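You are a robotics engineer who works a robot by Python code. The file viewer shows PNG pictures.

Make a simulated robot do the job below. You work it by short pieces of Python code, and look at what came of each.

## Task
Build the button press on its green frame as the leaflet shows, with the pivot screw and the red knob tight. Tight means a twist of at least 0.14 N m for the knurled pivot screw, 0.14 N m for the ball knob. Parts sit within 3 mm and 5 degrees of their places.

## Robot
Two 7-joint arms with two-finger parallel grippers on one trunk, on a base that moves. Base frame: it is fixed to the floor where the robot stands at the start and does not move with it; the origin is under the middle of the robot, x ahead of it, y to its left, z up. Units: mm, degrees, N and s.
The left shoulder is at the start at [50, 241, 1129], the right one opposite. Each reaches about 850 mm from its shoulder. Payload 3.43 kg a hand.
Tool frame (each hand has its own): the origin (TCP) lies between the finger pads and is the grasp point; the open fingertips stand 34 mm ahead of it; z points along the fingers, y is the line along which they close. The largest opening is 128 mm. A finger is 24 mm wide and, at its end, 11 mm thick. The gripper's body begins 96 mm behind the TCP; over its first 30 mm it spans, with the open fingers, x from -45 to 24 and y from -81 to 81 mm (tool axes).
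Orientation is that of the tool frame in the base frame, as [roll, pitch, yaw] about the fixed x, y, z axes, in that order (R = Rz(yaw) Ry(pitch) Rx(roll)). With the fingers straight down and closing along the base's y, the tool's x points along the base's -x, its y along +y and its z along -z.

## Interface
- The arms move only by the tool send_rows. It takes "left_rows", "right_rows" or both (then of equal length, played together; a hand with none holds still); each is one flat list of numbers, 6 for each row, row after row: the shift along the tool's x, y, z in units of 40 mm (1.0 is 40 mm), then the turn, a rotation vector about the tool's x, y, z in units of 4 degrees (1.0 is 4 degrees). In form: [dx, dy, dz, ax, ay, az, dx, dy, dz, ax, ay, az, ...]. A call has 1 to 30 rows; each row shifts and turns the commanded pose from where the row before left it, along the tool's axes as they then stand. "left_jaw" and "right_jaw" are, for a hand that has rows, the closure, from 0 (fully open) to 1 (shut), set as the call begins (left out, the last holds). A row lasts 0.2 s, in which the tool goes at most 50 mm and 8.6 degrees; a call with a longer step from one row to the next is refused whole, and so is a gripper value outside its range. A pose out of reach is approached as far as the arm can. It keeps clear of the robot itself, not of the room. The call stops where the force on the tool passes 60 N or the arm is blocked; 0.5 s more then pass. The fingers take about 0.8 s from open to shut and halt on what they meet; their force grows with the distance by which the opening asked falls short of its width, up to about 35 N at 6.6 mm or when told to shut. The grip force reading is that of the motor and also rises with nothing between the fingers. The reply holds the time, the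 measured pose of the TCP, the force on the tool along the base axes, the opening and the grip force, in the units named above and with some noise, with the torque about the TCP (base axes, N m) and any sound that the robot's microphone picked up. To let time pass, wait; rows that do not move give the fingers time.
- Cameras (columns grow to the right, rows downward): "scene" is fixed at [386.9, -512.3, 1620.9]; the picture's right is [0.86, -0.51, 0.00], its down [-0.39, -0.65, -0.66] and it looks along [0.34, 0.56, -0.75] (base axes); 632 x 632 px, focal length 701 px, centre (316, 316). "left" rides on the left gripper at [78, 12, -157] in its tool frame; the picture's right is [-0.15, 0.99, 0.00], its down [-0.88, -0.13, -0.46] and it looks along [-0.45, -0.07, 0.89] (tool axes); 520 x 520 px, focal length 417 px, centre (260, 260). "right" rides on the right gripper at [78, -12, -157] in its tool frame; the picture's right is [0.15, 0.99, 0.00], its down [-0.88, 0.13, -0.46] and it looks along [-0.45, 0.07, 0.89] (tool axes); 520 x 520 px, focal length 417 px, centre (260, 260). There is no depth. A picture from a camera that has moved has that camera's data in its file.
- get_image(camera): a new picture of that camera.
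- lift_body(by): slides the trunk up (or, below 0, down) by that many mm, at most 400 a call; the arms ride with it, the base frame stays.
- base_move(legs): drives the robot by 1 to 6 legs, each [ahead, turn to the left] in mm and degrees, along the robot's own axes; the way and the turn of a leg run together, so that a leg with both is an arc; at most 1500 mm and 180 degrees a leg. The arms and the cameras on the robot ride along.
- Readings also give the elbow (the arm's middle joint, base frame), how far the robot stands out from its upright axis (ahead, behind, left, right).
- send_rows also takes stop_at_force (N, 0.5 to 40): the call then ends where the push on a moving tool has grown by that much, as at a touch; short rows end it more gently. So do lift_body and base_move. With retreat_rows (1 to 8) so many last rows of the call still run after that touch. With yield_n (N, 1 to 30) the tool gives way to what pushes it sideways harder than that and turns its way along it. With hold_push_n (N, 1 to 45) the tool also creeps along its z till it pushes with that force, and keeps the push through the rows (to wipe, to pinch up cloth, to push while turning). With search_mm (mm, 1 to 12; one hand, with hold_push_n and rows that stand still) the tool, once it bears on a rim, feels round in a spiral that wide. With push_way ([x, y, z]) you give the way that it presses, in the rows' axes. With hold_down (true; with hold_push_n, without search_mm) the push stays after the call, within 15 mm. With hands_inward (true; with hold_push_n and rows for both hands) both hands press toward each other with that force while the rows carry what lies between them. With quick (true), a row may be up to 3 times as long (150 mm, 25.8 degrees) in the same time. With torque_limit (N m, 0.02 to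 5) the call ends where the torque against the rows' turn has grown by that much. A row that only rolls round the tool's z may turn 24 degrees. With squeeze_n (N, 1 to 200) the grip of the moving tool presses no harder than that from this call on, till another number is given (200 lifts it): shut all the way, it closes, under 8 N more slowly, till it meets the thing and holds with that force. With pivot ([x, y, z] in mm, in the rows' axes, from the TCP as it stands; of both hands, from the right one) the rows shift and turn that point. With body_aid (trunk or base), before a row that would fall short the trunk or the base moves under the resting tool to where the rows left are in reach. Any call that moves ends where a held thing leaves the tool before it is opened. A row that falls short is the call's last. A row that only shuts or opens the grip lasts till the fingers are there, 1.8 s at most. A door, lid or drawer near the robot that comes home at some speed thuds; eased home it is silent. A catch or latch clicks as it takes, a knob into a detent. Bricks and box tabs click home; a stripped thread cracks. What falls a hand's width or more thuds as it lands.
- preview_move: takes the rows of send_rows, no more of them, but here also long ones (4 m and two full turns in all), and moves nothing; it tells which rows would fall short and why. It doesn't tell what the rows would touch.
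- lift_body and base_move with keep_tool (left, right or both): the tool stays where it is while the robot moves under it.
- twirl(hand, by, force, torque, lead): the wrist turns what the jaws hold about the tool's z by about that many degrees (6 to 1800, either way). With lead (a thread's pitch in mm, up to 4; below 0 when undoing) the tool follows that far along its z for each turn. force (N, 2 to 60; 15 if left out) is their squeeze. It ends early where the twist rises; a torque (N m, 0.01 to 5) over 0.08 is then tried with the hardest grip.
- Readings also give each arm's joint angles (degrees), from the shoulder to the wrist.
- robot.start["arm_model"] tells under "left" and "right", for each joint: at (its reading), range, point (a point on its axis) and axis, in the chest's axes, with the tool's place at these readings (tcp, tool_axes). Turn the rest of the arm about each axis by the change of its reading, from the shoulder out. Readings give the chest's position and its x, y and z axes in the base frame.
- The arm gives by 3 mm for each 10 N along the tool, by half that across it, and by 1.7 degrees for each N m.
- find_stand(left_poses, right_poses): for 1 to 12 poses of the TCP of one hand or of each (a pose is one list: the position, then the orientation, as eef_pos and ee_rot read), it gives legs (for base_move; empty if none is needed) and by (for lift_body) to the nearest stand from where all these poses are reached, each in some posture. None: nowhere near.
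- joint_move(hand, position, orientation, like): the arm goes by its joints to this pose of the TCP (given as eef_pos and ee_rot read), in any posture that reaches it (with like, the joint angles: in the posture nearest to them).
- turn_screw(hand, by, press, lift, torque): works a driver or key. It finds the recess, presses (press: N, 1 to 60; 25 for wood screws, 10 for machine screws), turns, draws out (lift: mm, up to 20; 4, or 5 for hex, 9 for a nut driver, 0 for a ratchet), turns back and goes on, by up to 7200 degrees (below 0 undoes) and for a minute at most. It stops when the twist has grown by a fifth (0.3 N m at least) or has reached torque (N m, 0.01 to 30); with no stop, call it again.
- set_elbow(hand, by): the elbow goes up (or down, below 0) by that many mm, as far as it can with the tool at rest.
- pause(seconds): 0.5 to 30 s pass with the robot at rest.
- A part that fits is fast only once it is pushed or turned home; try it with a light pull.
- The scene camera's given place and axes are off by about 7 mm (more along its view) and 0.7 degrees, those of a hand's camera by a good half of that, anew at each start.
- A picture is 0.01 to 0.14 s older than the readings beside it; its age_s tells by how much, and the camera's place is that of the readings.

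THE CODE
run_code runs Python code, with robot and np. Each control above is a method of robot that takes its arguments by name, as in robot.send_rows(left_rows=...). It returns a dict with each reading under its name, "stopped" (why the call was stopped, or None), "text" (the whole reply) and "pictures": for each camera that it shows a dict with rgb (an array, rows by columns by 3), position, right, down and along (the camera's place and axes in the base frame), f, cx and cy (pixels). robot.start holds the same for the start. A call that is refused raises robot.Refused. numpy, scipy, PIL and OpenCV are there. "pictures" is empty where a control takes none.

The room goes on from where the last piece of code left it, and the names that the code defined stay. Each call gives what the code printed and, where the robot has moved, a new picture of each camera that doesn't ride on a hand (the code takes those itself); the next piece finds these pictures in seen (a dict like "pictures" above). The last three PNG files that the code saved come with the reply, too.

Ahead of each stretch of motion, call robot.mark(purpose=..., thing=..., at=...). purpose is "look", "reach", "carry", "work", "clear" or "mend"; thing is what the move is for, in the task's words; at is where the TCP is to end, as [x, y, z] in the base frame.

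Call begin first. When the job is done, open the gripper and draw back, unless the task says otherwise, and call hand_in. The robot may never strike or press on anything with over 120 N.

Request:
begin()

```text
The code runs in /workdir/runs/start0.
time_s: 0.0
left_eef_pos: [379.7, 225.8, 1145.1]
left_ee_rot: [180.0, 0.0, -179.9]
left_wrist_force: [-0.1, -0.3, 0.0]
left_ft_torque: [0.0, -0.05, 0.0]
left_finger_gap: 128.0
left_grip_force: 0.1
left_joint angles: [-22.8, 140.4, 49.7, 102.1, 137.4, -92.5, 45.2]
left_elbow: [160.2, 425.0, 1352.2]
right_eef_pos: [368.1, -60.1, 1186.2]
right_ee_rot: [-180.0, 0.0, 180.0]
right_wrist_force: [-0.5, 0.2, -0.8]
right_ft_torque: [0.01, 0.01, 0.01]
right_finger_gap: 127.8
right_grip_force: 0.1
right_joint angles: [125.3, 19.4, -79.9, 87.2, 124.5, -111.0, 77.5]
right_elbow: [293.0, -325.1, 1304.7]
trunk travel left (down, up): [-300.0, 101.0]
robot x, y, heading: [-3.4, -3.1, -0.1]
stands out: [427.0, 280.0, 501.0, 390.0]
chest position: [0.0, -0.5, 1128.4]
chest axes: [[1.0, 0.0, 0.0], [0.0, 1.0, 0.0], [0.0, 0.0, 1.0]]
at 0 s; pictures: scene
```

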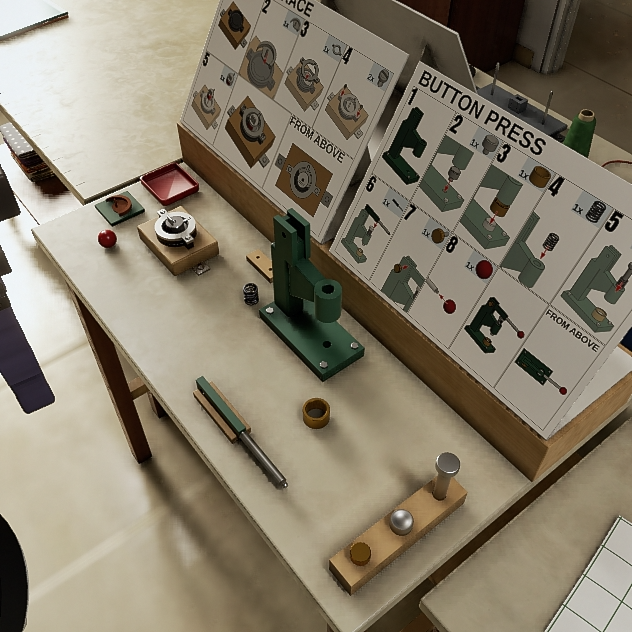

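```python
from PIL import Image
import numpy as np, cv2
print(robot.start.keys())
print(robot.start['arm_model'])
P={}
for c in ['scene','left','right']:
    r=robot.get_image(camera=c)
    p=r['pictures'][c]
    P[c]=p
    print(c,{k:v for k,v in p.items() if k!='rgb'})
im=Image.fromarray(P['scene']['rgb'])
im.crop((320,50,632,450)).resize((1248,1600),Image.LANCZOS).save('leaf.png')
Image.fromarray(P['left']['rgb']).resize((1040,1040),Image.LANCZOS).save('l.png')
Image.fromarray(P['right']['rgb']).resize((1040,1040),Image.LANCZOS).save('r.png')
```

```text
dict_keys(['stopped', 'text', 'time_s', 'left_eef_pos', 'left_ee_rot', 'left_wrist_force', 'left_ft_torque', 'left_finger_gap', 'left_grip_force', 'left_joint angles', 'left_elbow', 'right_eef_pos', 'right_ee_rot', 'right_wrist_force', 'right_ft_torque', 'right_finger_gap', 'right_grip_force', 'right_joint angles', 'right_elbow', 'trunk travel left (down, up)', 'robot x, y, heading', 'stands out', 'chest position', 'chest axes', 'pictures', 'arm_model'])
{'left': {'at': [-22.77, 140.37, 49.66, 102.07, 137.43, -92.53, 45.16], 'range': [[-66.0, 170.0], [-23.0, 147.0], [-147.0, 147.0], [2.0, 144.0], [-164.0, 164.0], [-115.0, 115.0], [-172.0, 172.0]], 'point': [[50.0, 176.8, 0.0], [50.0, 241.2, 0.0], [77.7, 300.5, 66.0], [158.1, 427.1, 224.1], [234.9, 369.2, 243.1], [378.8, 224.9, 252.3], [378.9, 224.9, 197.3]], 'axis': [[0.0, -1.0, 0.0], [0.9221, 0.0, -0.387], [-0.298, -0.6378, -0.7102], [0.543, 0.4986, -0.6757], [-0.7054, 0.7074, -0.0449], [-0.7081, -0.7061, -0.0002], [-0.0007, 0.0004, 1.0]], 'slides': [False, False, False, False, False, False, False], 'tcp': [379.0, 224.8, 16.3], 'tool_axes': [[-1.0, -0.0013, -0.0007], [-0.0013, 1.0, -0.0004], [0.0007, -0.0004, -1.0]]}, 'right': {'at': [125.31, 19.44, -79.86, 87.23, 124.48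, -111.02, 77.47], 'range': [[-66.0, 170.0], [-23.0, 147.0], [-147.0, 147.0], [2.0, 144.0], [-164.0, 164.0], [-115.0, 115.0], [-172.0, 172.0]], 'point': [[50.0, -176.7, 0.0], [50.0, -241.1, 0.0], [121.6, -272.1, 50.7], [291.9, -325.8, 175.6], [326.5, -245.8, 220.7], [367.8, -60.0, 293.9], [367.8, -60.0, 238.9]], 'axis': [[0.0, -1.0, 0.0], [0.578, 0.0, -0.816], [0.7695, -0.3328, 0.5451], [-0.6168, -0.1659, 0.7694], [0.2026, 0.9111, 0.3589], [0.9762, -0.217, 0.0], [0.0001, 0.0001, -1.0]], 'slides': [False, False, False, False, False, False, False], 'tcp': [367.9, -59.9, 57.9], 'tool_axes': [[-1.0, 0.0001, -0.0001], [0.0001, 1.0, 0.0001], [0.0001, 0.0001, -1.0]]}}
scene {'position': array([ 386.9, -512.3, 1620.9]), 'right': array([ 0.8588, -0.5123,  0.    ]), 'down': array([-0.3863, -0.6477, -0.6567]), 'along': array([ 0.3364,  0.564 , -0.7542]), 'f': 700.8, 'cx': 316.0, 'cy': 316.0, 'age_s': 0.093}
left {'position': array([ 301. ,  235.7, 1301.2]), 'right': array([1.447e-01, 9.895e-01, 7.000e-04]), 'down': array([ 0.8801, -0.129 ,  0.457 ]), 'along': array([ 0.4523, -0.0655, -0.8895]), 'f': 416.8, 'cx': 260.0, 'cy': 260.0, 'age_s': 0.042}
right {'position': array([ 290.2,  -71.6, 1343.8]), 'right': array([-1.471e-01,  9.891e-01,  6.000e-04]), 'down': array([0.8801, 0.1307, 0.4564]), 'along': array([ 0.4514,  0.0677, -0.8898]), 'f': 416.8, 'cx': 260.0, 'cy': 260.0, 'age_s': 0.039}
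at 0 s; pictures: leaf.png, l.png, r.png
```

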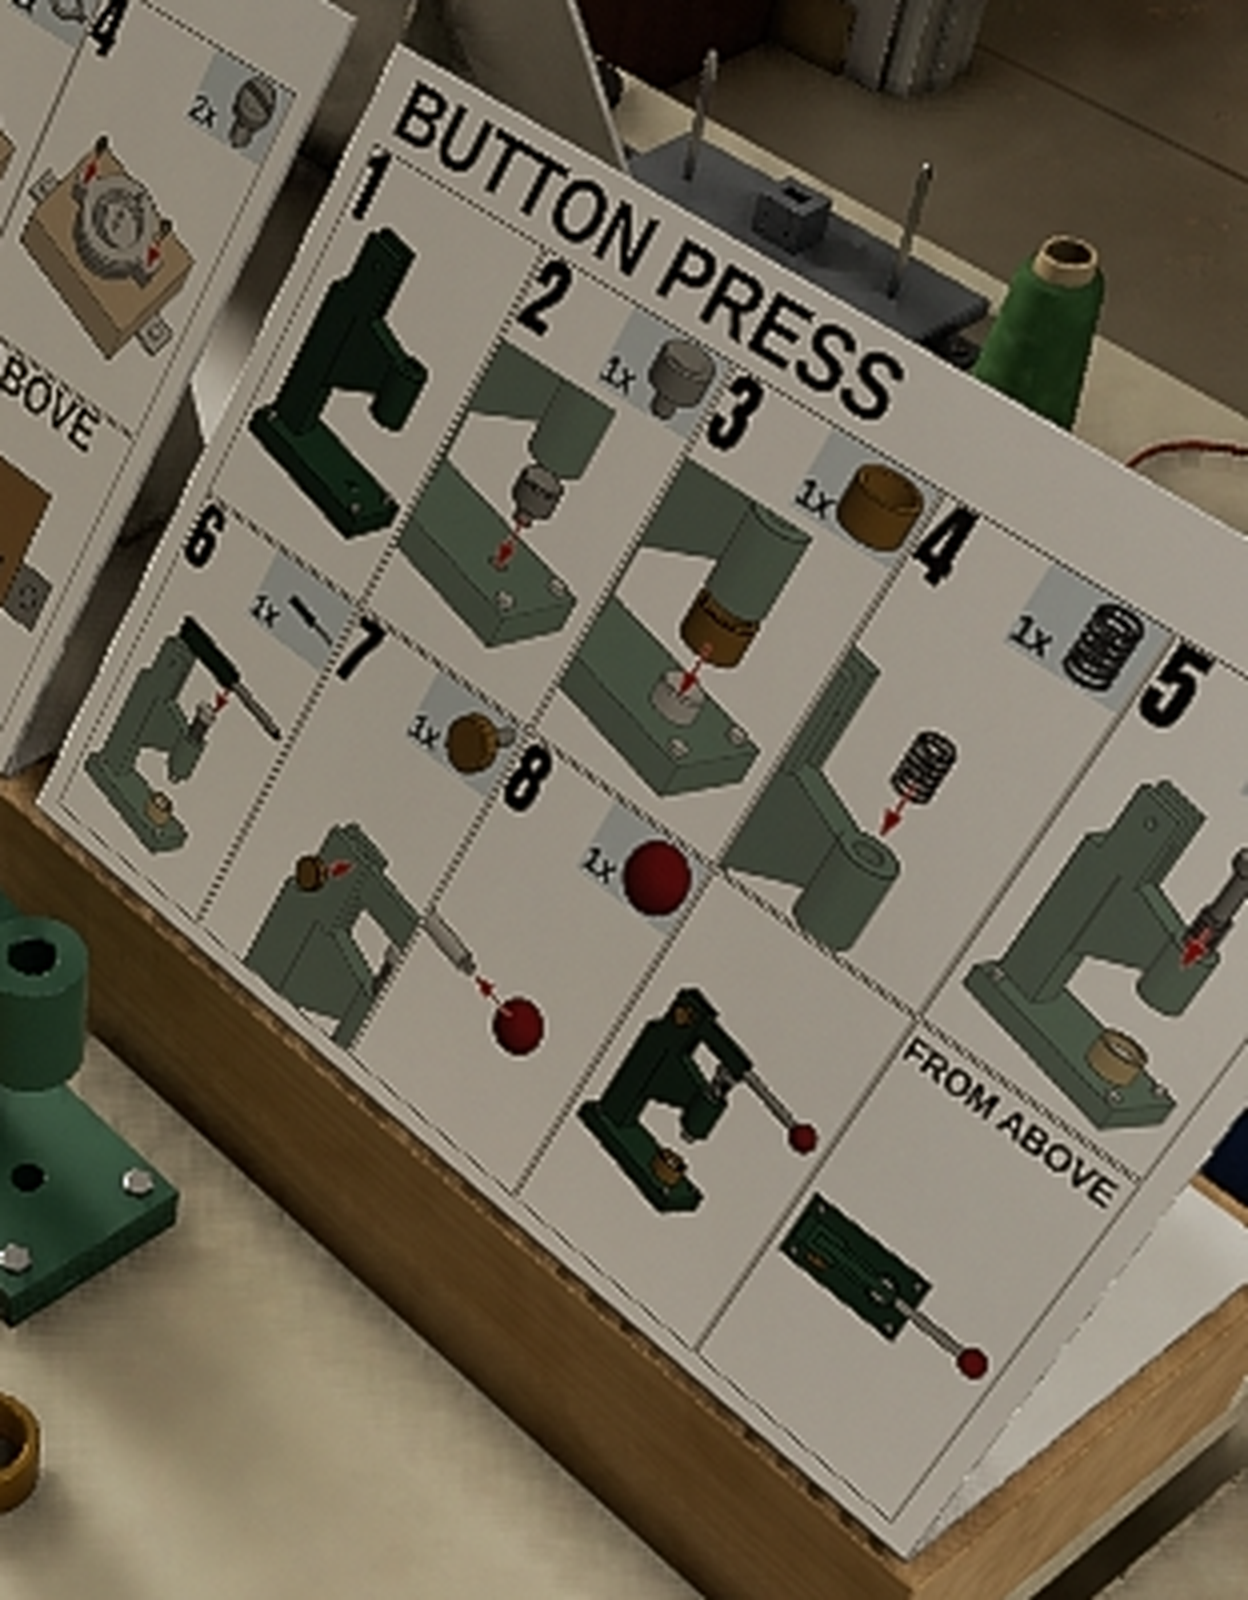

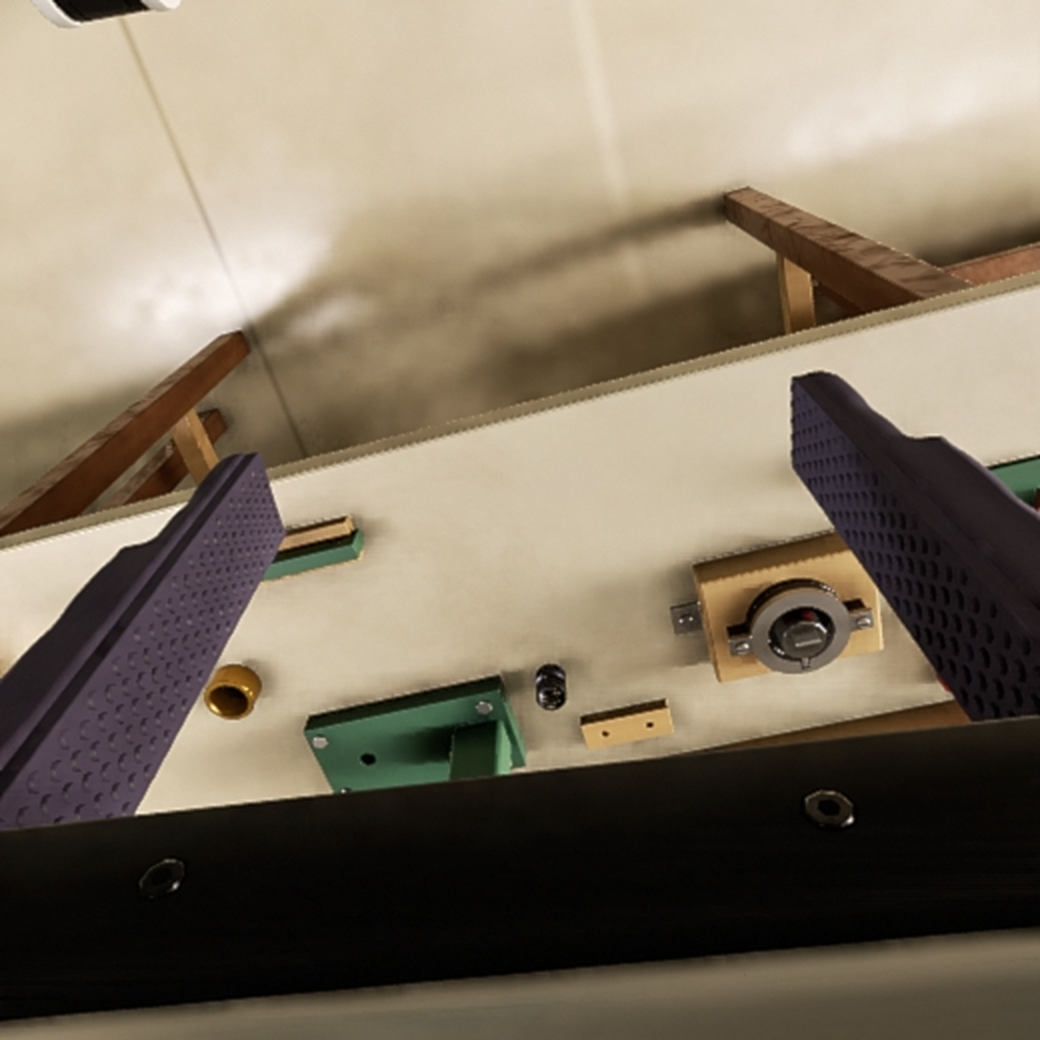

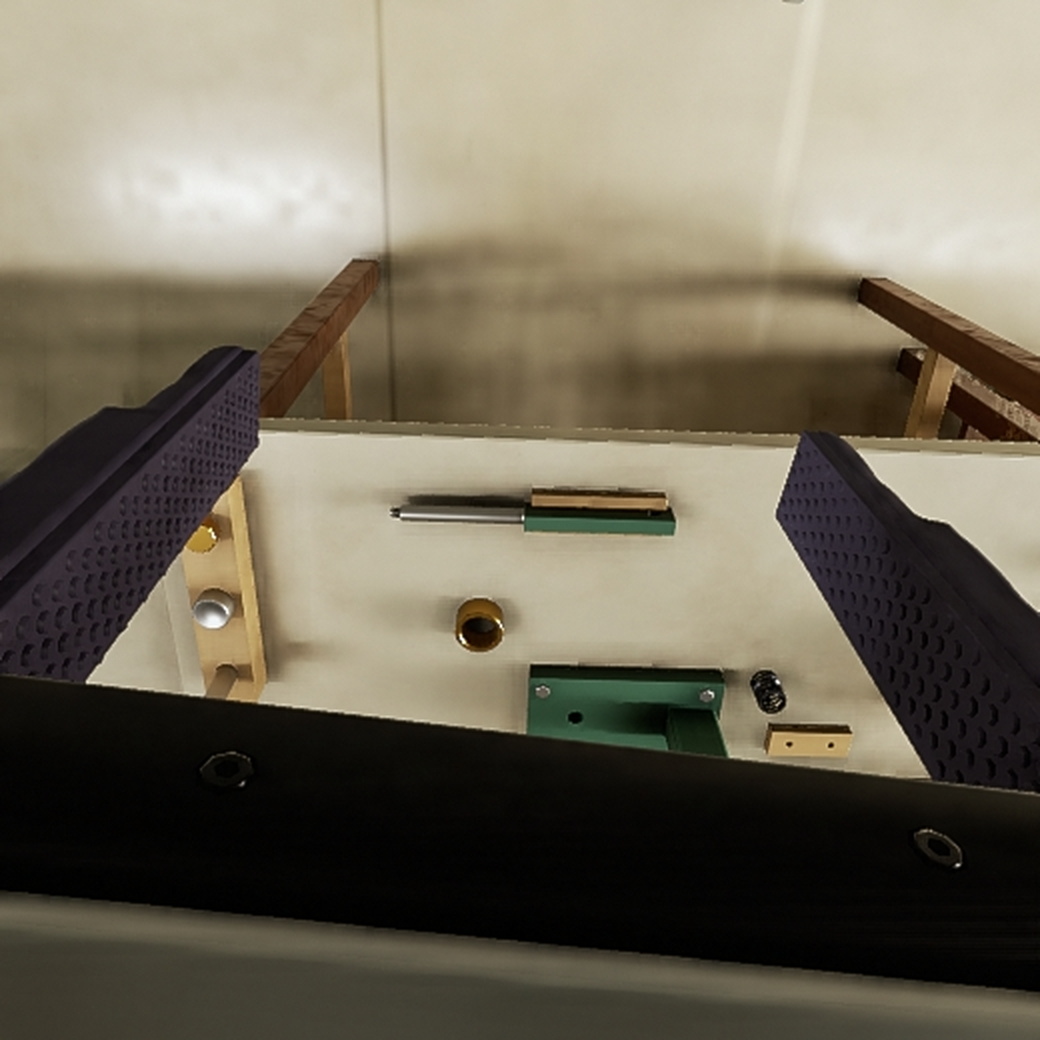

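```python
def grab(c,n=6):
    ps=[robot.get_image(camera=c)['pictures'][c] for i in range(n)]
    p=dict(ps[-1]); p['rgb']=np.mean([q['rgb'].astype(float) for q in ps],0).round().astype(np.uint8)
    for k in ['position','right','down','along']:
        p[k]=np.mean([np.array(q[k],float) for q in ps],0)
    return p
S0=grab('scene',12); L0=grab('left',6); R0=grab('right',6)
def crop(p,box,s,name,gamma=1.0):
    a=p['rgb'] if isinstance(p,dict) else p
    im=Image.fromarray(a).crop(box)
    im=im.resize((int(im.width*s),int(im.height*s)),Image.BICUBIC)
    if gamma!=1: im=Image.fromarray((255*(np.array(im)/255.)**gamma).astype(np.uint8))
    im.save(name); return im
src=np.float32([[420,62],[690,205],[547,440],[329,251]])
dst=np.float32([[0,0],[1700,0],[1700,1150],[0,1150]])
H=cv2.getPerspectiveTransform(src,dst)
w=cv2.warpPerspective(S0['rgb'],H,(1700,1150),flags=cv2.INTER_CUBIC)
Image.fromarray((255*(w/255.)**0.7).astype(np.uint8)).save('leaf.png')
crop(S0,(180,190,400,500),5,'a.png',0.7)
crop(S0,(300,420,500,620),6,'b.png',0.8)
```

```text
at 0 s; pictures: leaf.png, a.png, b.png
```

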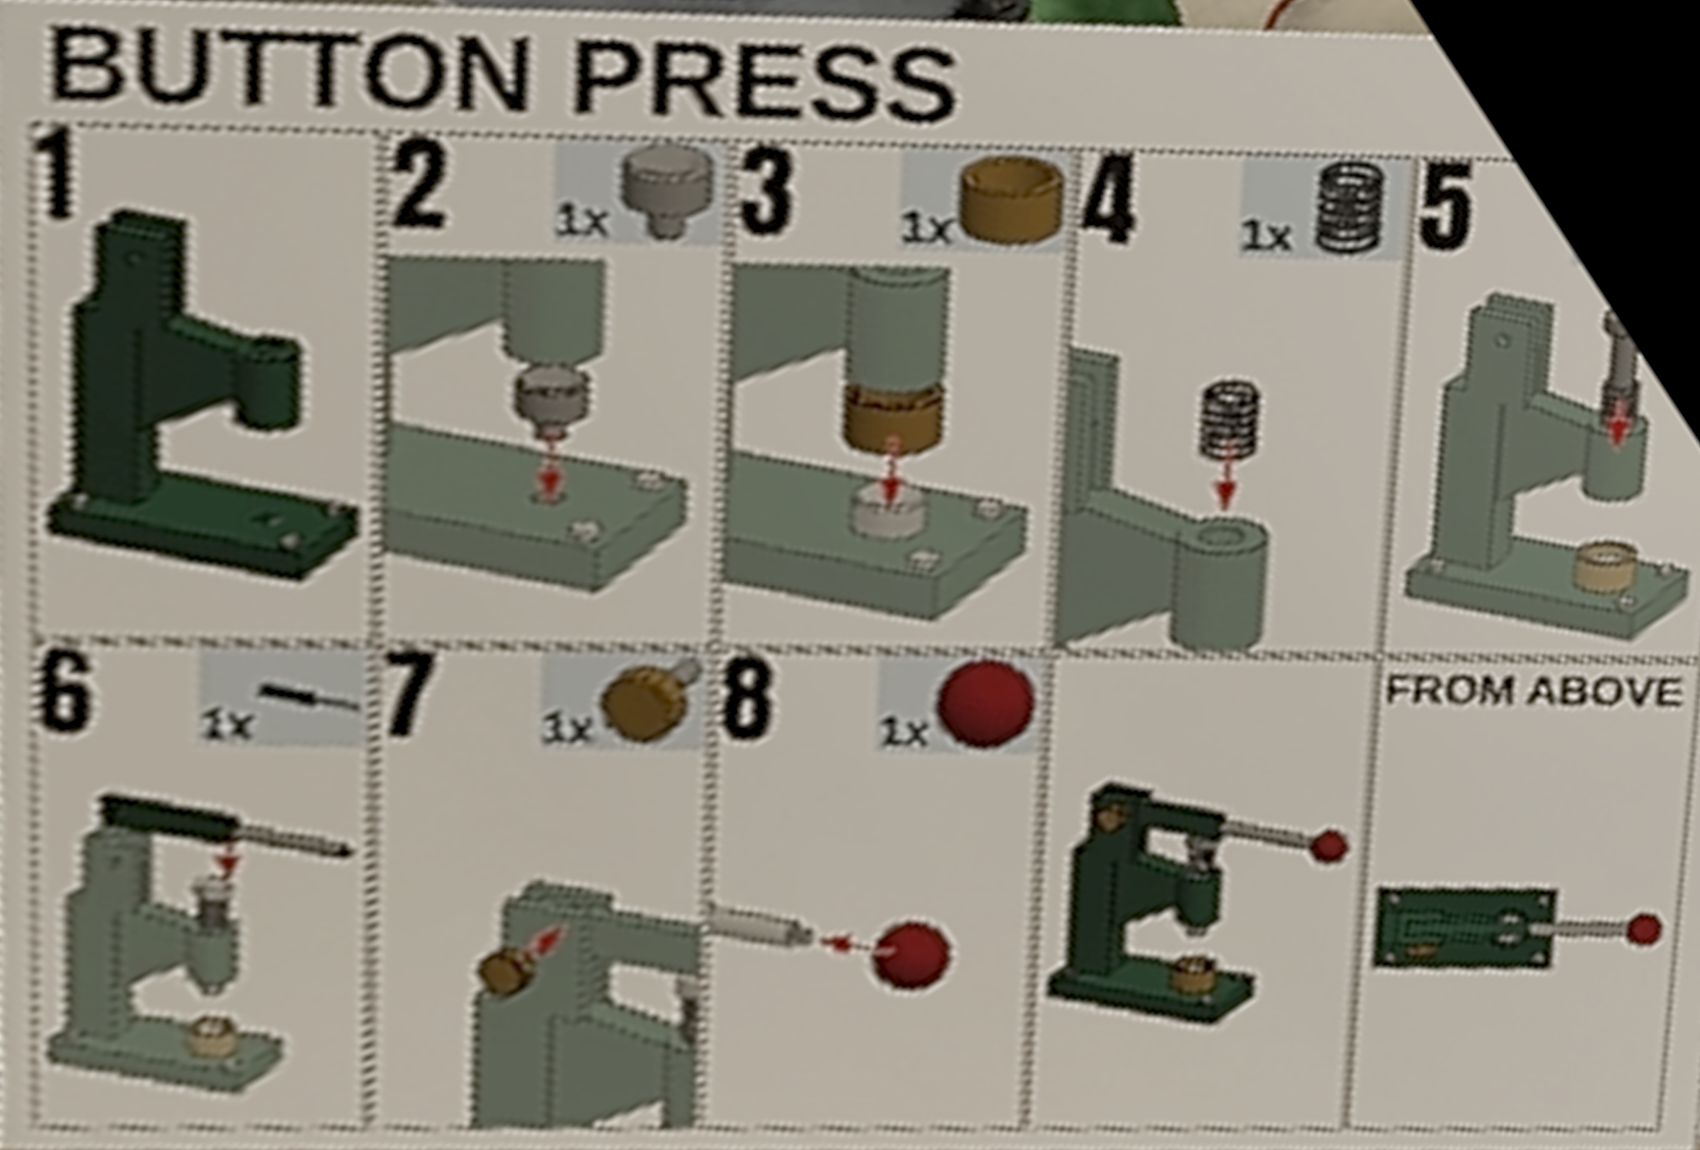

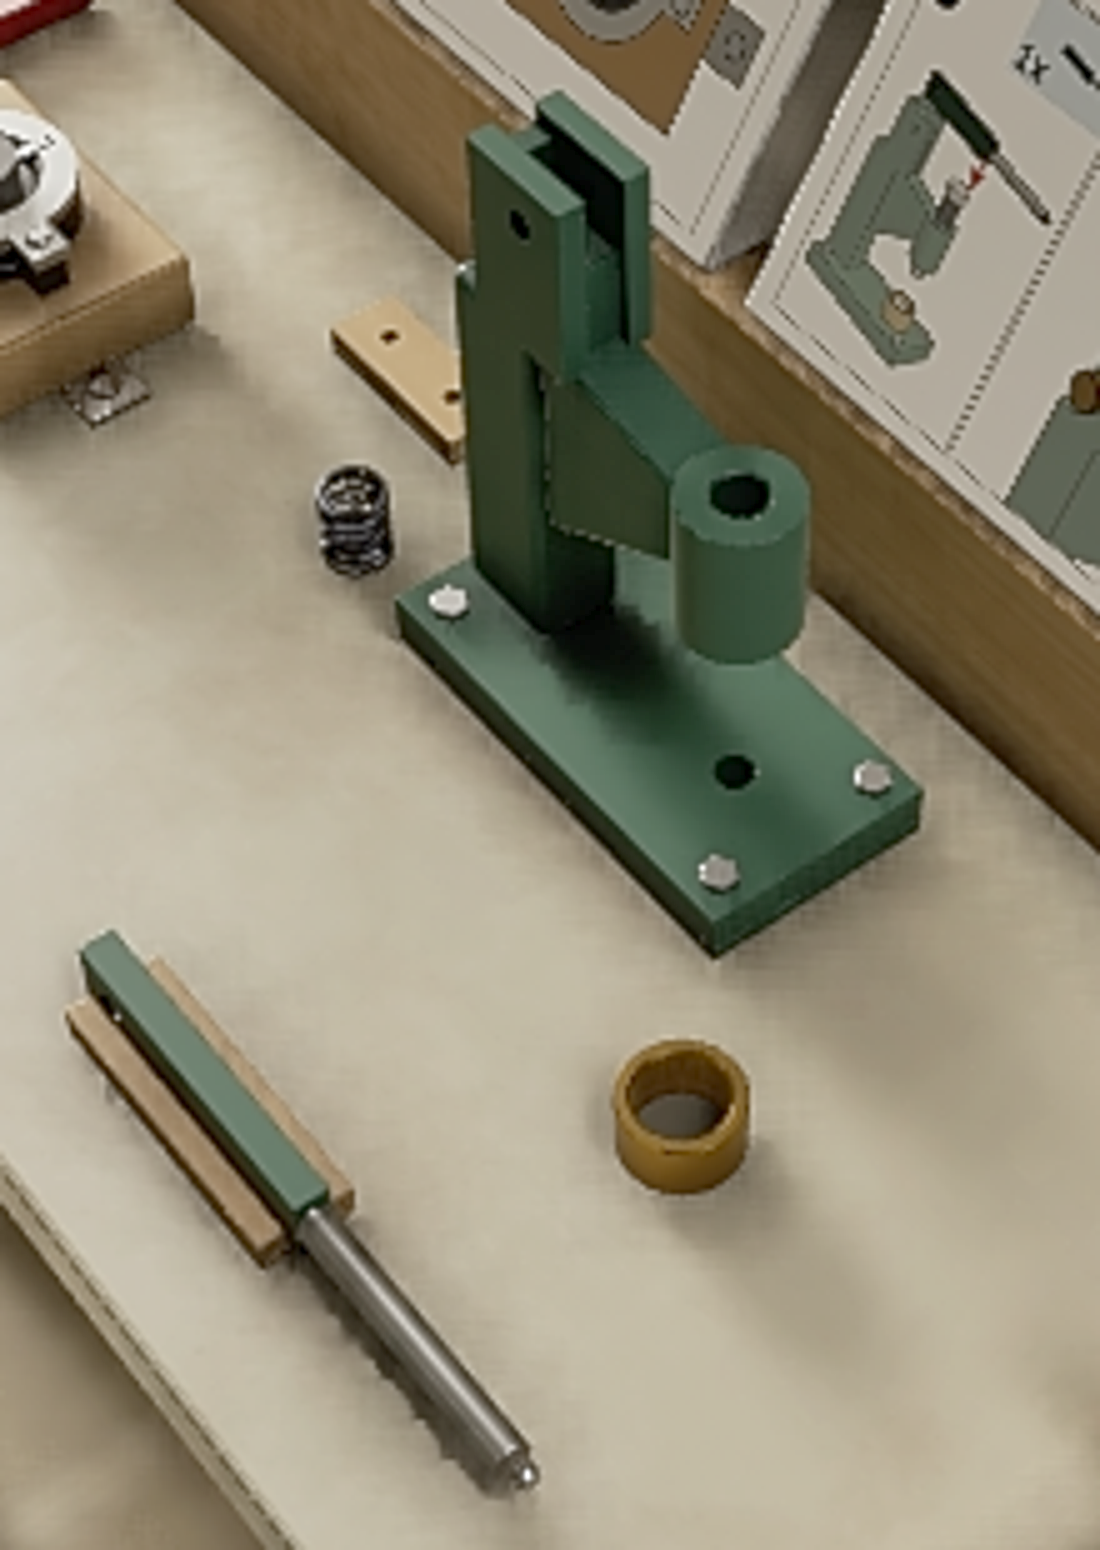

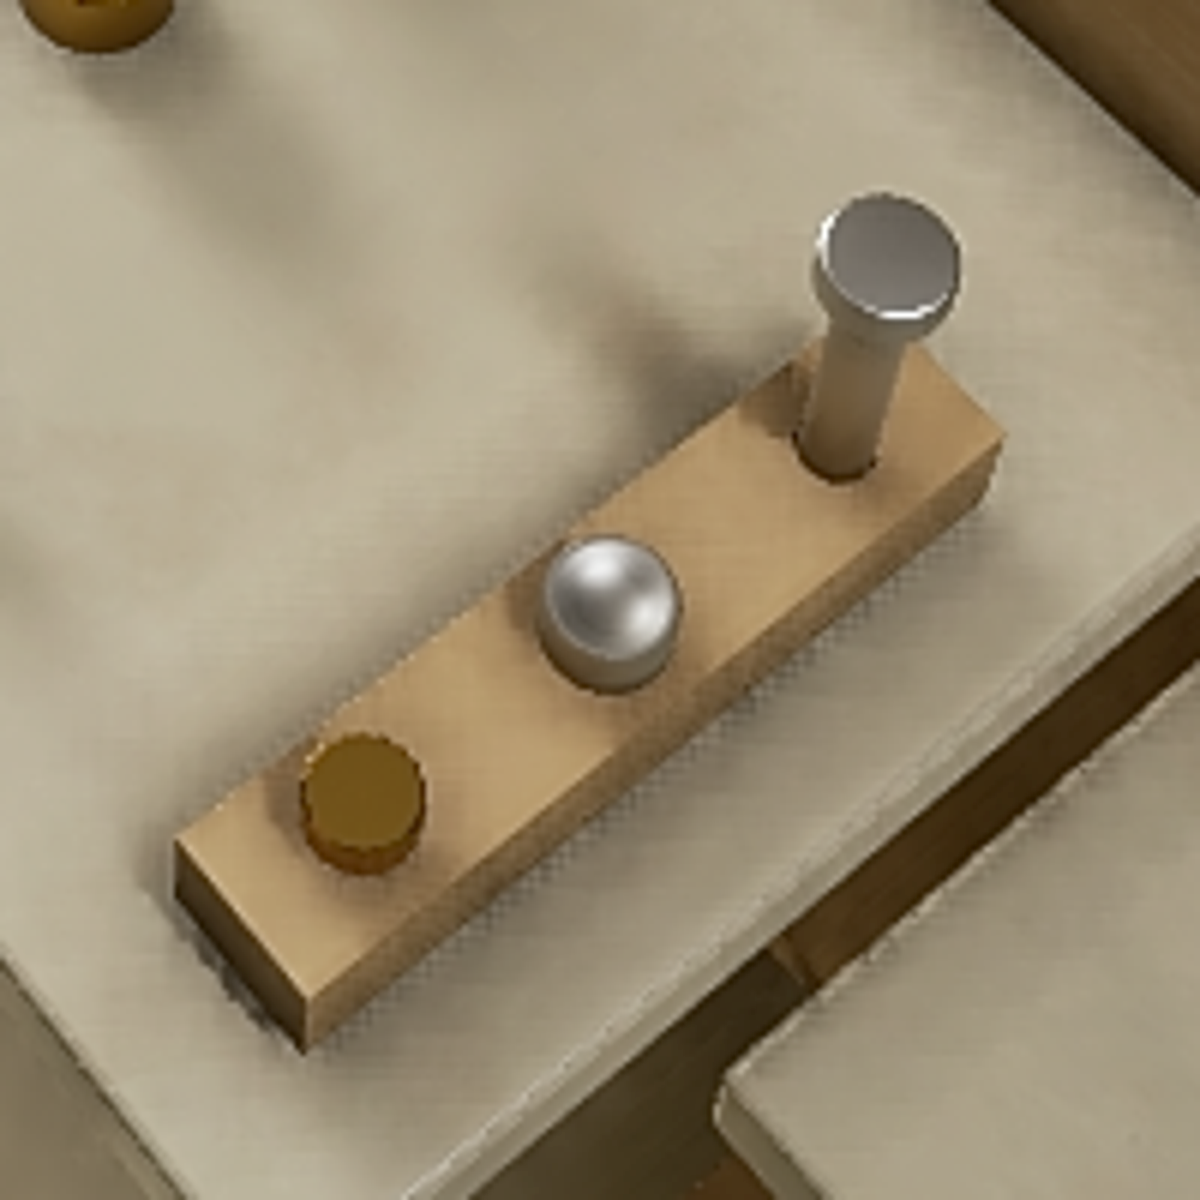

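```python
crop(S0,(80,150,280,310),7,'a.png',0.8)
crop(R0,(180,220,440,390),6,'b.png',0.8)
crop(L0,(90,240,360,410),6,'c.png',0.8)
```

```text
at 0 s; pictures: a.png, b.png, c.png
```

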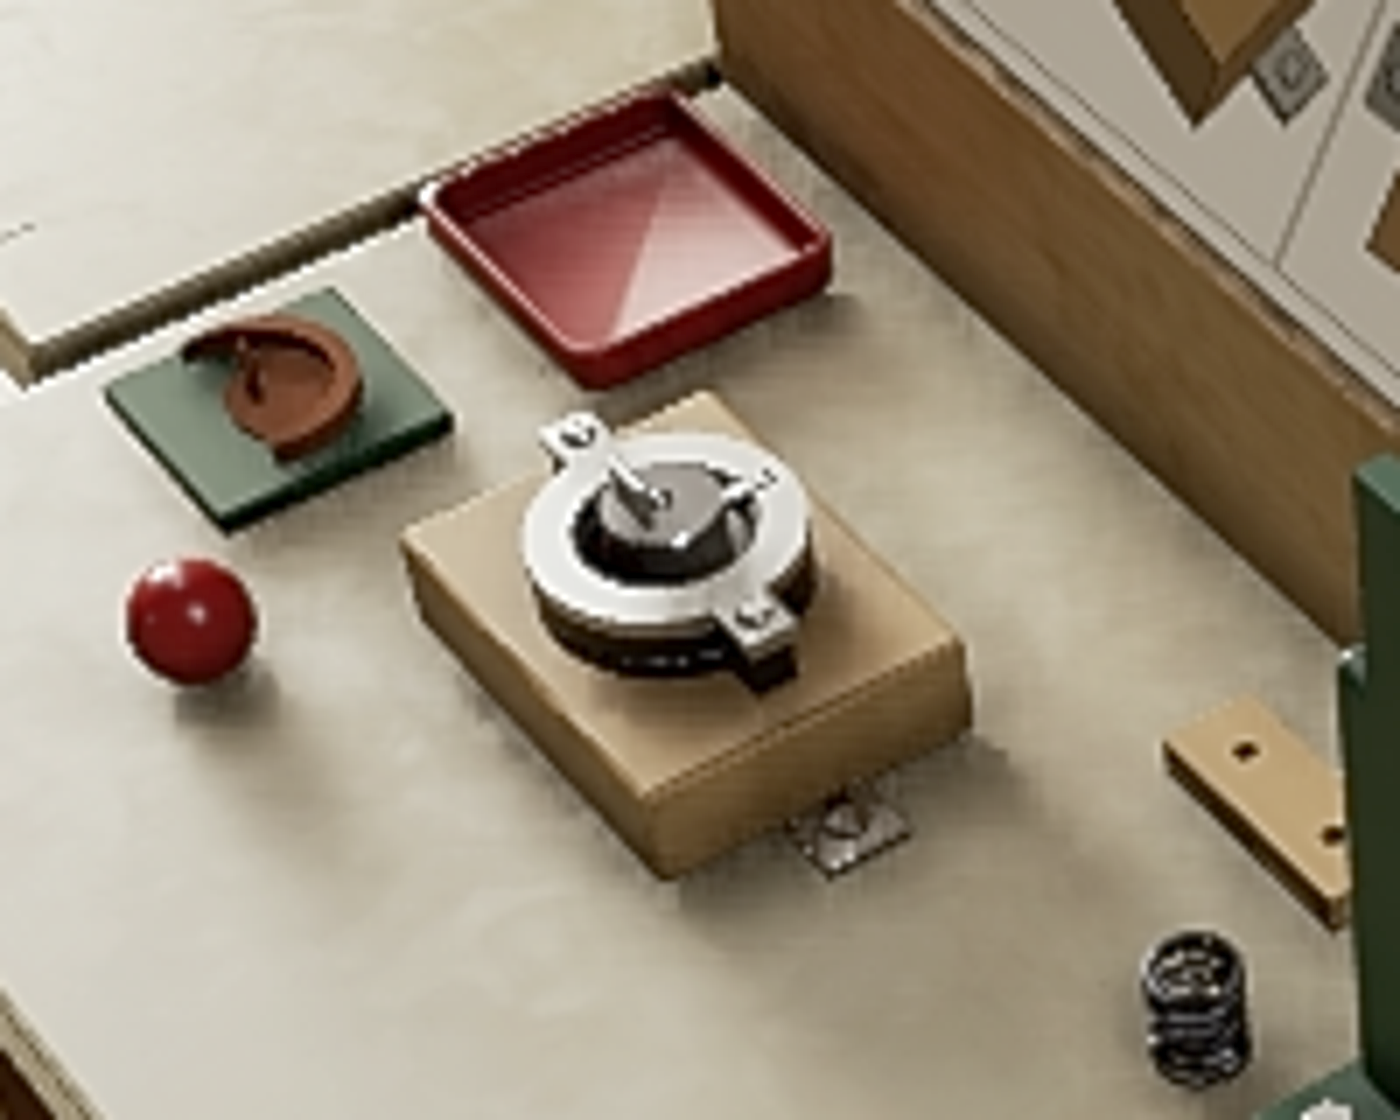

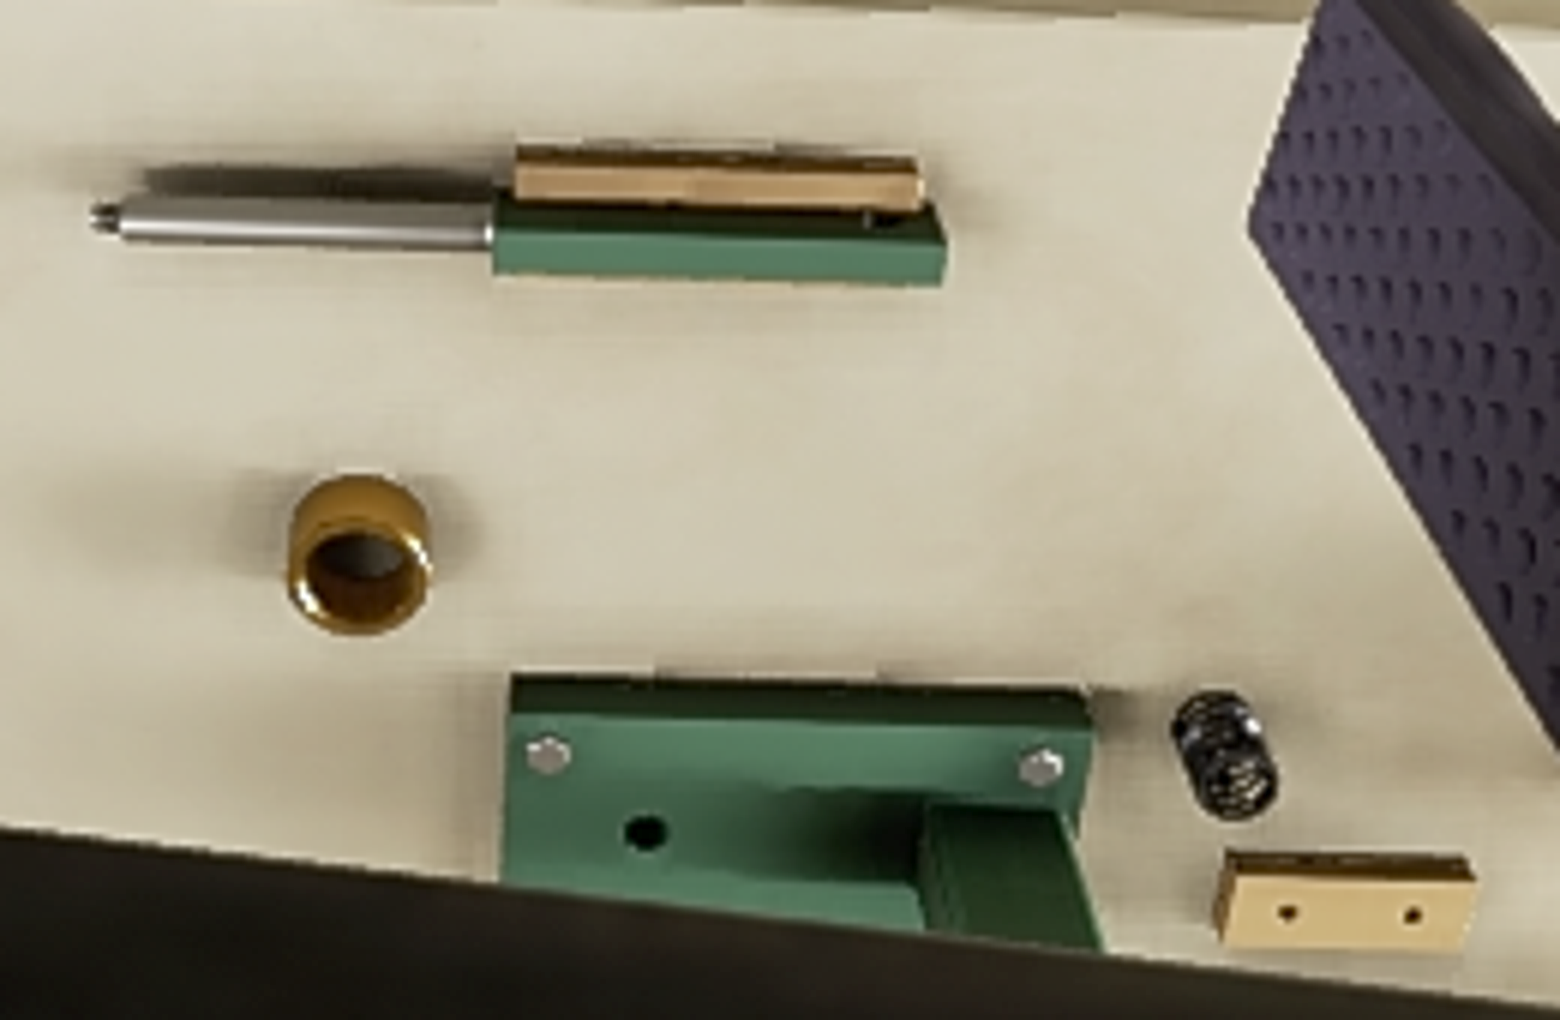

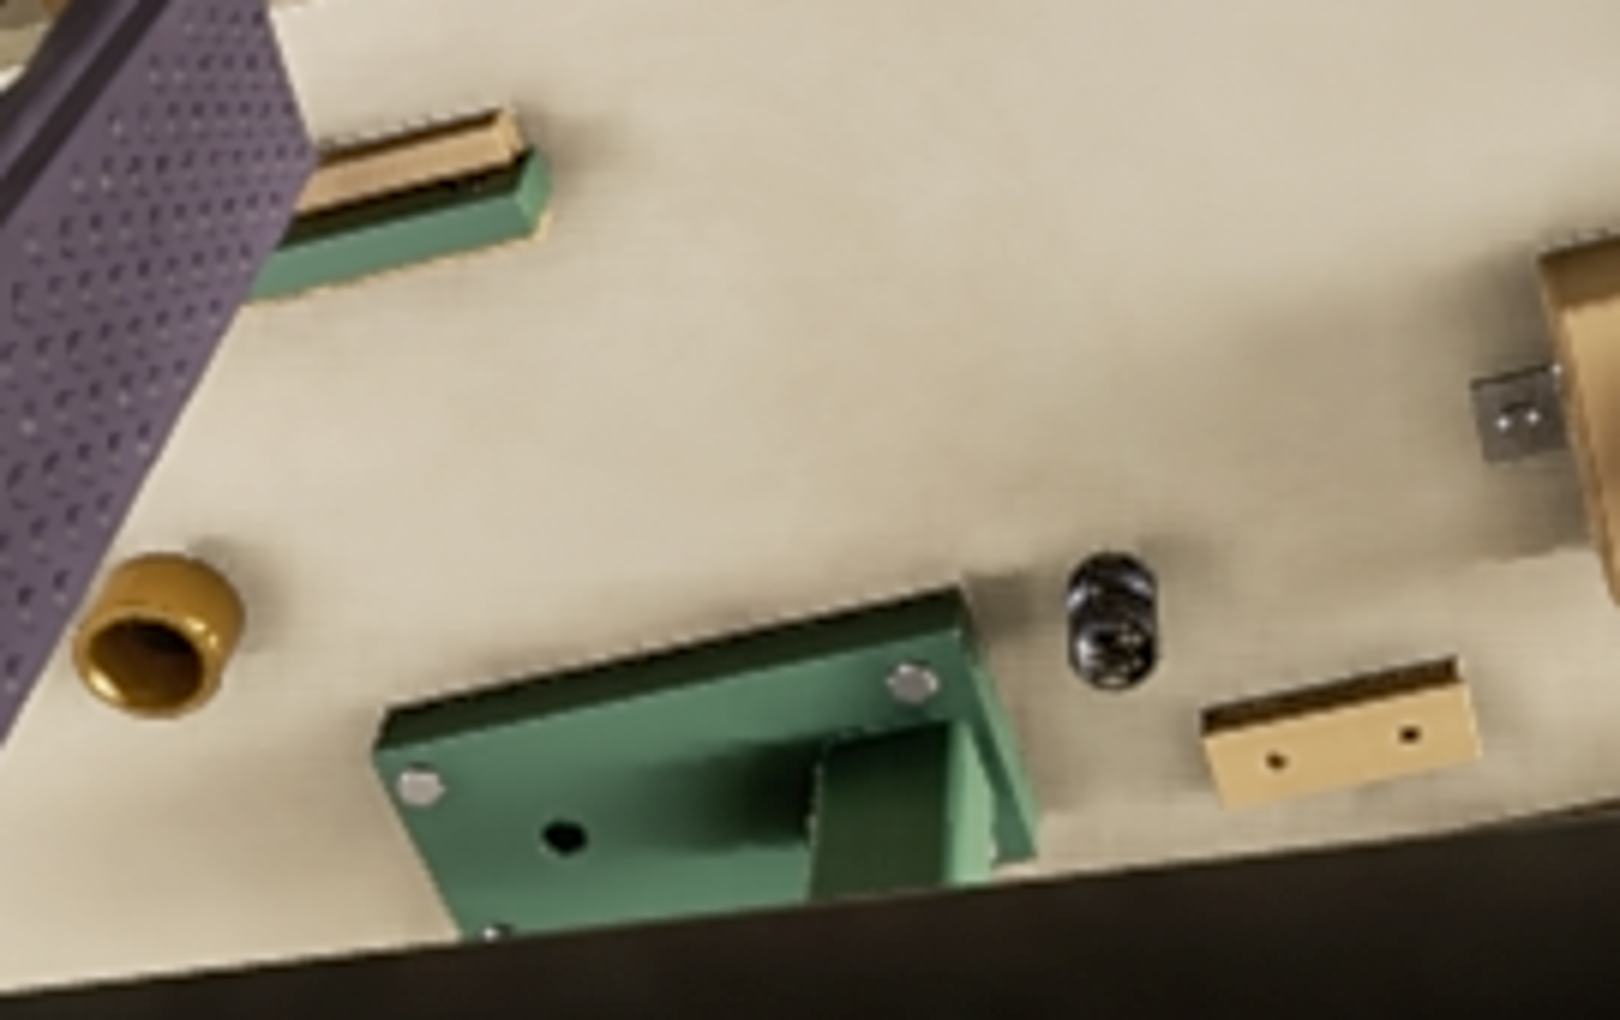

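```python
from scipy.spatial.transform import Rotation as Rot
from scipy.optimize import least_squares
np.set_printoptions(precision=1,suppress=True,linewidth=160)
def ray(p,uv):
    d=p['along']+p['right']*(uv[0]-p['cx'])/p['f']+p['down']*(uv[1]-p['cy'])/p['f']
    return np.array(p['position'],float),d/np.linalg.norm(d)
def proj(p,X):
    v=np.array(X,float)-p['position']; z=v@p['along']
    return np.stack([p['cx']+p['f']*(v@p['right'])/z,p['cy']+p['f']*(v@p['down'])/z],-1)
def tri(obs):
    A=np.zeros((3,3));b=np.zeros(3)
    for p,uv in obs:
        o,d=ray(p,uv);M=np.eye(3)-np.outer(d,d);A+=M;b+=M@o
    X=np.linalg.solve(A,b)
    return X,[proj(p,X)-uv for p,uv in obs]
def onz(p,uv,z):
    o,d=ray(p,uv);return o+d*(z-o[2])/d[2]
def onplane(p,uv,P0,n):
    o,d=ray(p,uv);return o+d*((np.array(P0)-o)@n)/(d@n)
s=lambda x,y:np.array([180+x/5,190+y/5])
r_=lambda x,y:np.array([180+x/6,220+y/6])
l_=lambda x,y:np.array([90+x/6,240+y/6])
OB={
'diehole':dict(S0=s(734,772),R0=r_(646,833),L0=l_(565,837)),
'boltFR':dict(S0=s(718,872),R0=r_(548,754),L0=l_(421,785)),
'boltFL':dict(S0=s(448,601),R0=r_(1041,766),L0=l_(912,681)),
'cFRt':dict(S0=s(713,925),R0=r_(510,712),L0=l_(373,750)),
'cFRb':dict(S0=s(714,957),R0=r_(511,676),L0=l_(387,712)),
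'cFLt':dict(S0=s(397,600),R0=r_(1092,728),L0=l_(962,625)),
'cFLb':dict(S0=s(399,632),R0=r_(1080,690),L0=l_(955,587)),
'ring':dict(S0=s(682,1094),R0=r_(358,577),L0=l_(146,662)),
'spring':dict(S0=s(352,493),R0=r_(1240,786),L0=l_(1115,655)),
'bh1':dict(S0=s(389,336),R0=r_(1412,915),L0=l_(1409,734)),
'bh2':dict(S0=s(453,397),R0=r_(1288,912),L0=l_(1276,761)),
'lev1':dict(S0=s(80,947),R0=r_(948,238),L0=l_(514,192)),
'lev2':dict(S0=s(112,929),R0=r_(943,286),L0=l_(528,235)),
'lev3':dict(S0=s(298,1210),R0=r_(493,228)),
'lev4':dict(S0=s(329,1189),R0=r_(493,274)),
'levtip':dict(S0=s(527,1475),R0=r_(95,217)),
'die':dict(S0=np.array([300+612/6,420+597/6]),R0=np.array([210/2,612/2])),
'screw':dict(S0=np.array([300+363/6,420+792/6]),R0=np.array([201/2,538/2])),
}
V=dict(S0=S0,L0=L0,R0=R0)
for k,o in OB.items():
    X,e=tri([(V[v],uv) for v,uv in o.items()]);print(k,X,np.array(e).ravel())
```

```text
diehole [743.3  46.4 799.5] [ 2.4 -1.9  2.1  0.3 -2.4 -2.8]
boltFR [718.3  14.6 802.2] [ 2.4 -1.7  2.1  0.5 -2.4 -2.8]
boltFL [700.  146.6 805.4] [ 2.3 -2.   1.8  0.4 -2.4 -3.1]
cFRt [709.7   2.7 796.5] [ 2.6 -2.   2.   0.3 -2.5 -2.8]
cFRb [710.1   2.8 780.6] [ 2.5 -2.1  1.7  0.6 -2.3 -3.1]
cFLt [689.5 160.3 798.9] [ 2.7 -2.1  2.3  0.1 -2.7 -3.1]
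cFLb [688.  159.  785.2] [ 2.3 -1.9  1.9  0.5 -2.4 -3. ]
ring [670.5 -44.6 799.5] [ 2.5 -1.9  1.6  0.8 -2.3 -3.2]
spring [693.7 198.5 811.6] [ 2.3 -2.4  1.6  0.2 -2.5 -3.4]
bh1 [742.7 268.8 797. ] [ 2.1 -1.9  2.2  0.3 -2.7 -2.9]
bh2 [748.3 234.1 795.2] [ 2.1 -2.   2.   0.3 -2.6 -2.9]
lev1 [546.5  82.4 807.5] [ 2.8 -2.4  1.   1.  -2.3 -4.4]
lev2 [557.5  83.3 808.9] [ 3.  -3.   0.8  0.1 -2.3 -4.1]
lev3 [556.4 -29.  809.1] [ 0.5 -1.  -0.3 -0.9]
lev4 [566.9 -27.7 810.8] [ 0.8 -1.6 -0.5 -1.5]
levtip [ 573.1 -124.3  799. ] [ 0.4 -0.7 -0.2 -0.6]
die [ 664.5 -248.5  823.6] [-0.2  0.4  0.2  0.3]
screw [ 601.8 -254.8  821.2] [ 0.4 -0.8 -0.2 -0.7]
at 0 s; pictures: none, as the robot has not moved
```

```python
CAM={'S0':'scene','L0':'left','R0':'right'}
CAL={'scene':np.zeros(6),'left':np.zeros(6),'right':np.zeros(6)}
def corr(p,c,cal=None):
    k=(cal or CAL)[c]
    M=np.stack([p['right'],p['down'],p['along']],1)
    U,_,Vt=np.linalg.svd(M);M=U@Vt
    M2=M@Rot.from_rotvec(np.radians(k[3:])).as_matrix()
    q=dict(p);q['position']=p['position']+M@k[:3];q['right'],q['down'],q['along']=M2.T
    return q
def bundle(verbose=True,extra=None):
    names=[k for k in OB if len(OB[k])>=2]
    X0=np.array([tri([(corr(V[v],CAM[v]),uv) for v,uv in OB[k].items()])[0] for k in names])
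    def un(x): return {'scene':x[:6],'left':x[6:12],'right':x[12:18]},x[18:].reshape(-1,3)
    def f(x):
        cal,X=un(x);C={v:corr(V[v],CAM[v],cal) for v in V};res=[]
        for k,Xk in zip(names,X):
            for v,uv in OB[k].items(): res+=list((proj(C[v],Xk)-uv)/0.4)
        res+=list(cal['scene']/[5,5,8,.5,.5,.5])+list(cal['left']/[3,3,4,.3,.3,.3])+list(cal['right']/[3,3,4,.3,.3,.3])
        if extra: res+=list(extra(cal,dict(zip(names,X))))
        return np.array(res)
    so=least_squares(f,np.r_[CAL['scene'],CAL['left'],CAL['right'],X0.ravel()],loss='soft_l1')
    cal,X=un(so.x);CAL.update({k:v.copy() for k,v in cal.items()})
    PT=dict(zip(names,X))
    if verbose:
        for c in cal: print(c,np.round(cal[c],2).tolist())
        for k in names: print(k,PT[k],np.array([proj(corr(V[v],CAM[v]),PT[k])-uv for v,uv in OB[k].items()]).ravel())
    return PT
PT=bundle()
crop(R0,(60,150,160,270),10,'a.png',0.6)
crop(R0,(370,200,470,320),10,'b.png',0.6)
crop(S0,(255,195,355,335),11,'c.png',0.6)
```

```text
scene [1.9, -3.05, 2.34, -0.0, 0.27, 0.55]
left [-0.31, -2.9, -2.43, 0.03, -0.22, 0.13]
right [-0.71, 1.0, 2.0, -0.16, 0.19, -0.06]
diehole [746.2  45.4 798.9] [ 0.1 -0.1  0.1 -0.2 -0.1  0. ]
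boltFR [720.7  13.7 802. ] [ 0.   0.2  0.3 -0.  -0.1  0.1]
boltFL [703.9 146.4 803.8] [-0.1  0.1 -0.   0.1  0.   0. ]
cFRt [711.8   1.8 796.6] [ 0.1 -0.   0.2 -0.3 -0.1  0.1]
cFRb [712.2   1.9 780.7] [ 0.1 -0.2 -0.1 -0.  -0.  -0.1]
cFLt [693.5 160.4 797.1] [ 0.2  0.   0.6 -0.2 -0.2  0.1]
cFLb [691.8 158.9 783.6] [-0.1  0.3  0.1  0.1  0.   0.1]
ring [672.  -45.4 800.4] [-0.1  0.1 -0.1  0.1  0.1 -0. ]
spring [698.3 198.8 809.3] [-0.1 -0.2 -0.3  0.   0.  -0.2]
bh1 [748.9 270.1 793.2] [-0.   0.1  0.   0.1  0.  -0. ]
bh2 [754.  234.8 792. ] [-0.  -0.  -0.1  0.   0.  -0. ]
lev1 [548.7  82.2 808.5] [-0.2  0.2 -0.1  0.8  0.1 -0.2]
lev2 [559.5  83.  809.6] [-0.  -0.4 -0.4 -0.2  0.1 -0.1]
lev3 [562.5 -26.2 805.7] [-0.1  0.1  0.   0.1]
lev4 [573.  -24.8 807. ] [ 0.1 -0.4 -0.1 -0.6]
levtip [ 578.4 -122.1  796.6] [-0.   0.1  0.   0.1]
die [ 670.  -247.   820.9] [-0.1  0.3  0.1  0.7]
screw [ 606.1 -253.2  818.8] [ 0.2 -0.3 -0.1 -0.7]
at 0 s; pictures: a.png, b.png, c.png
```

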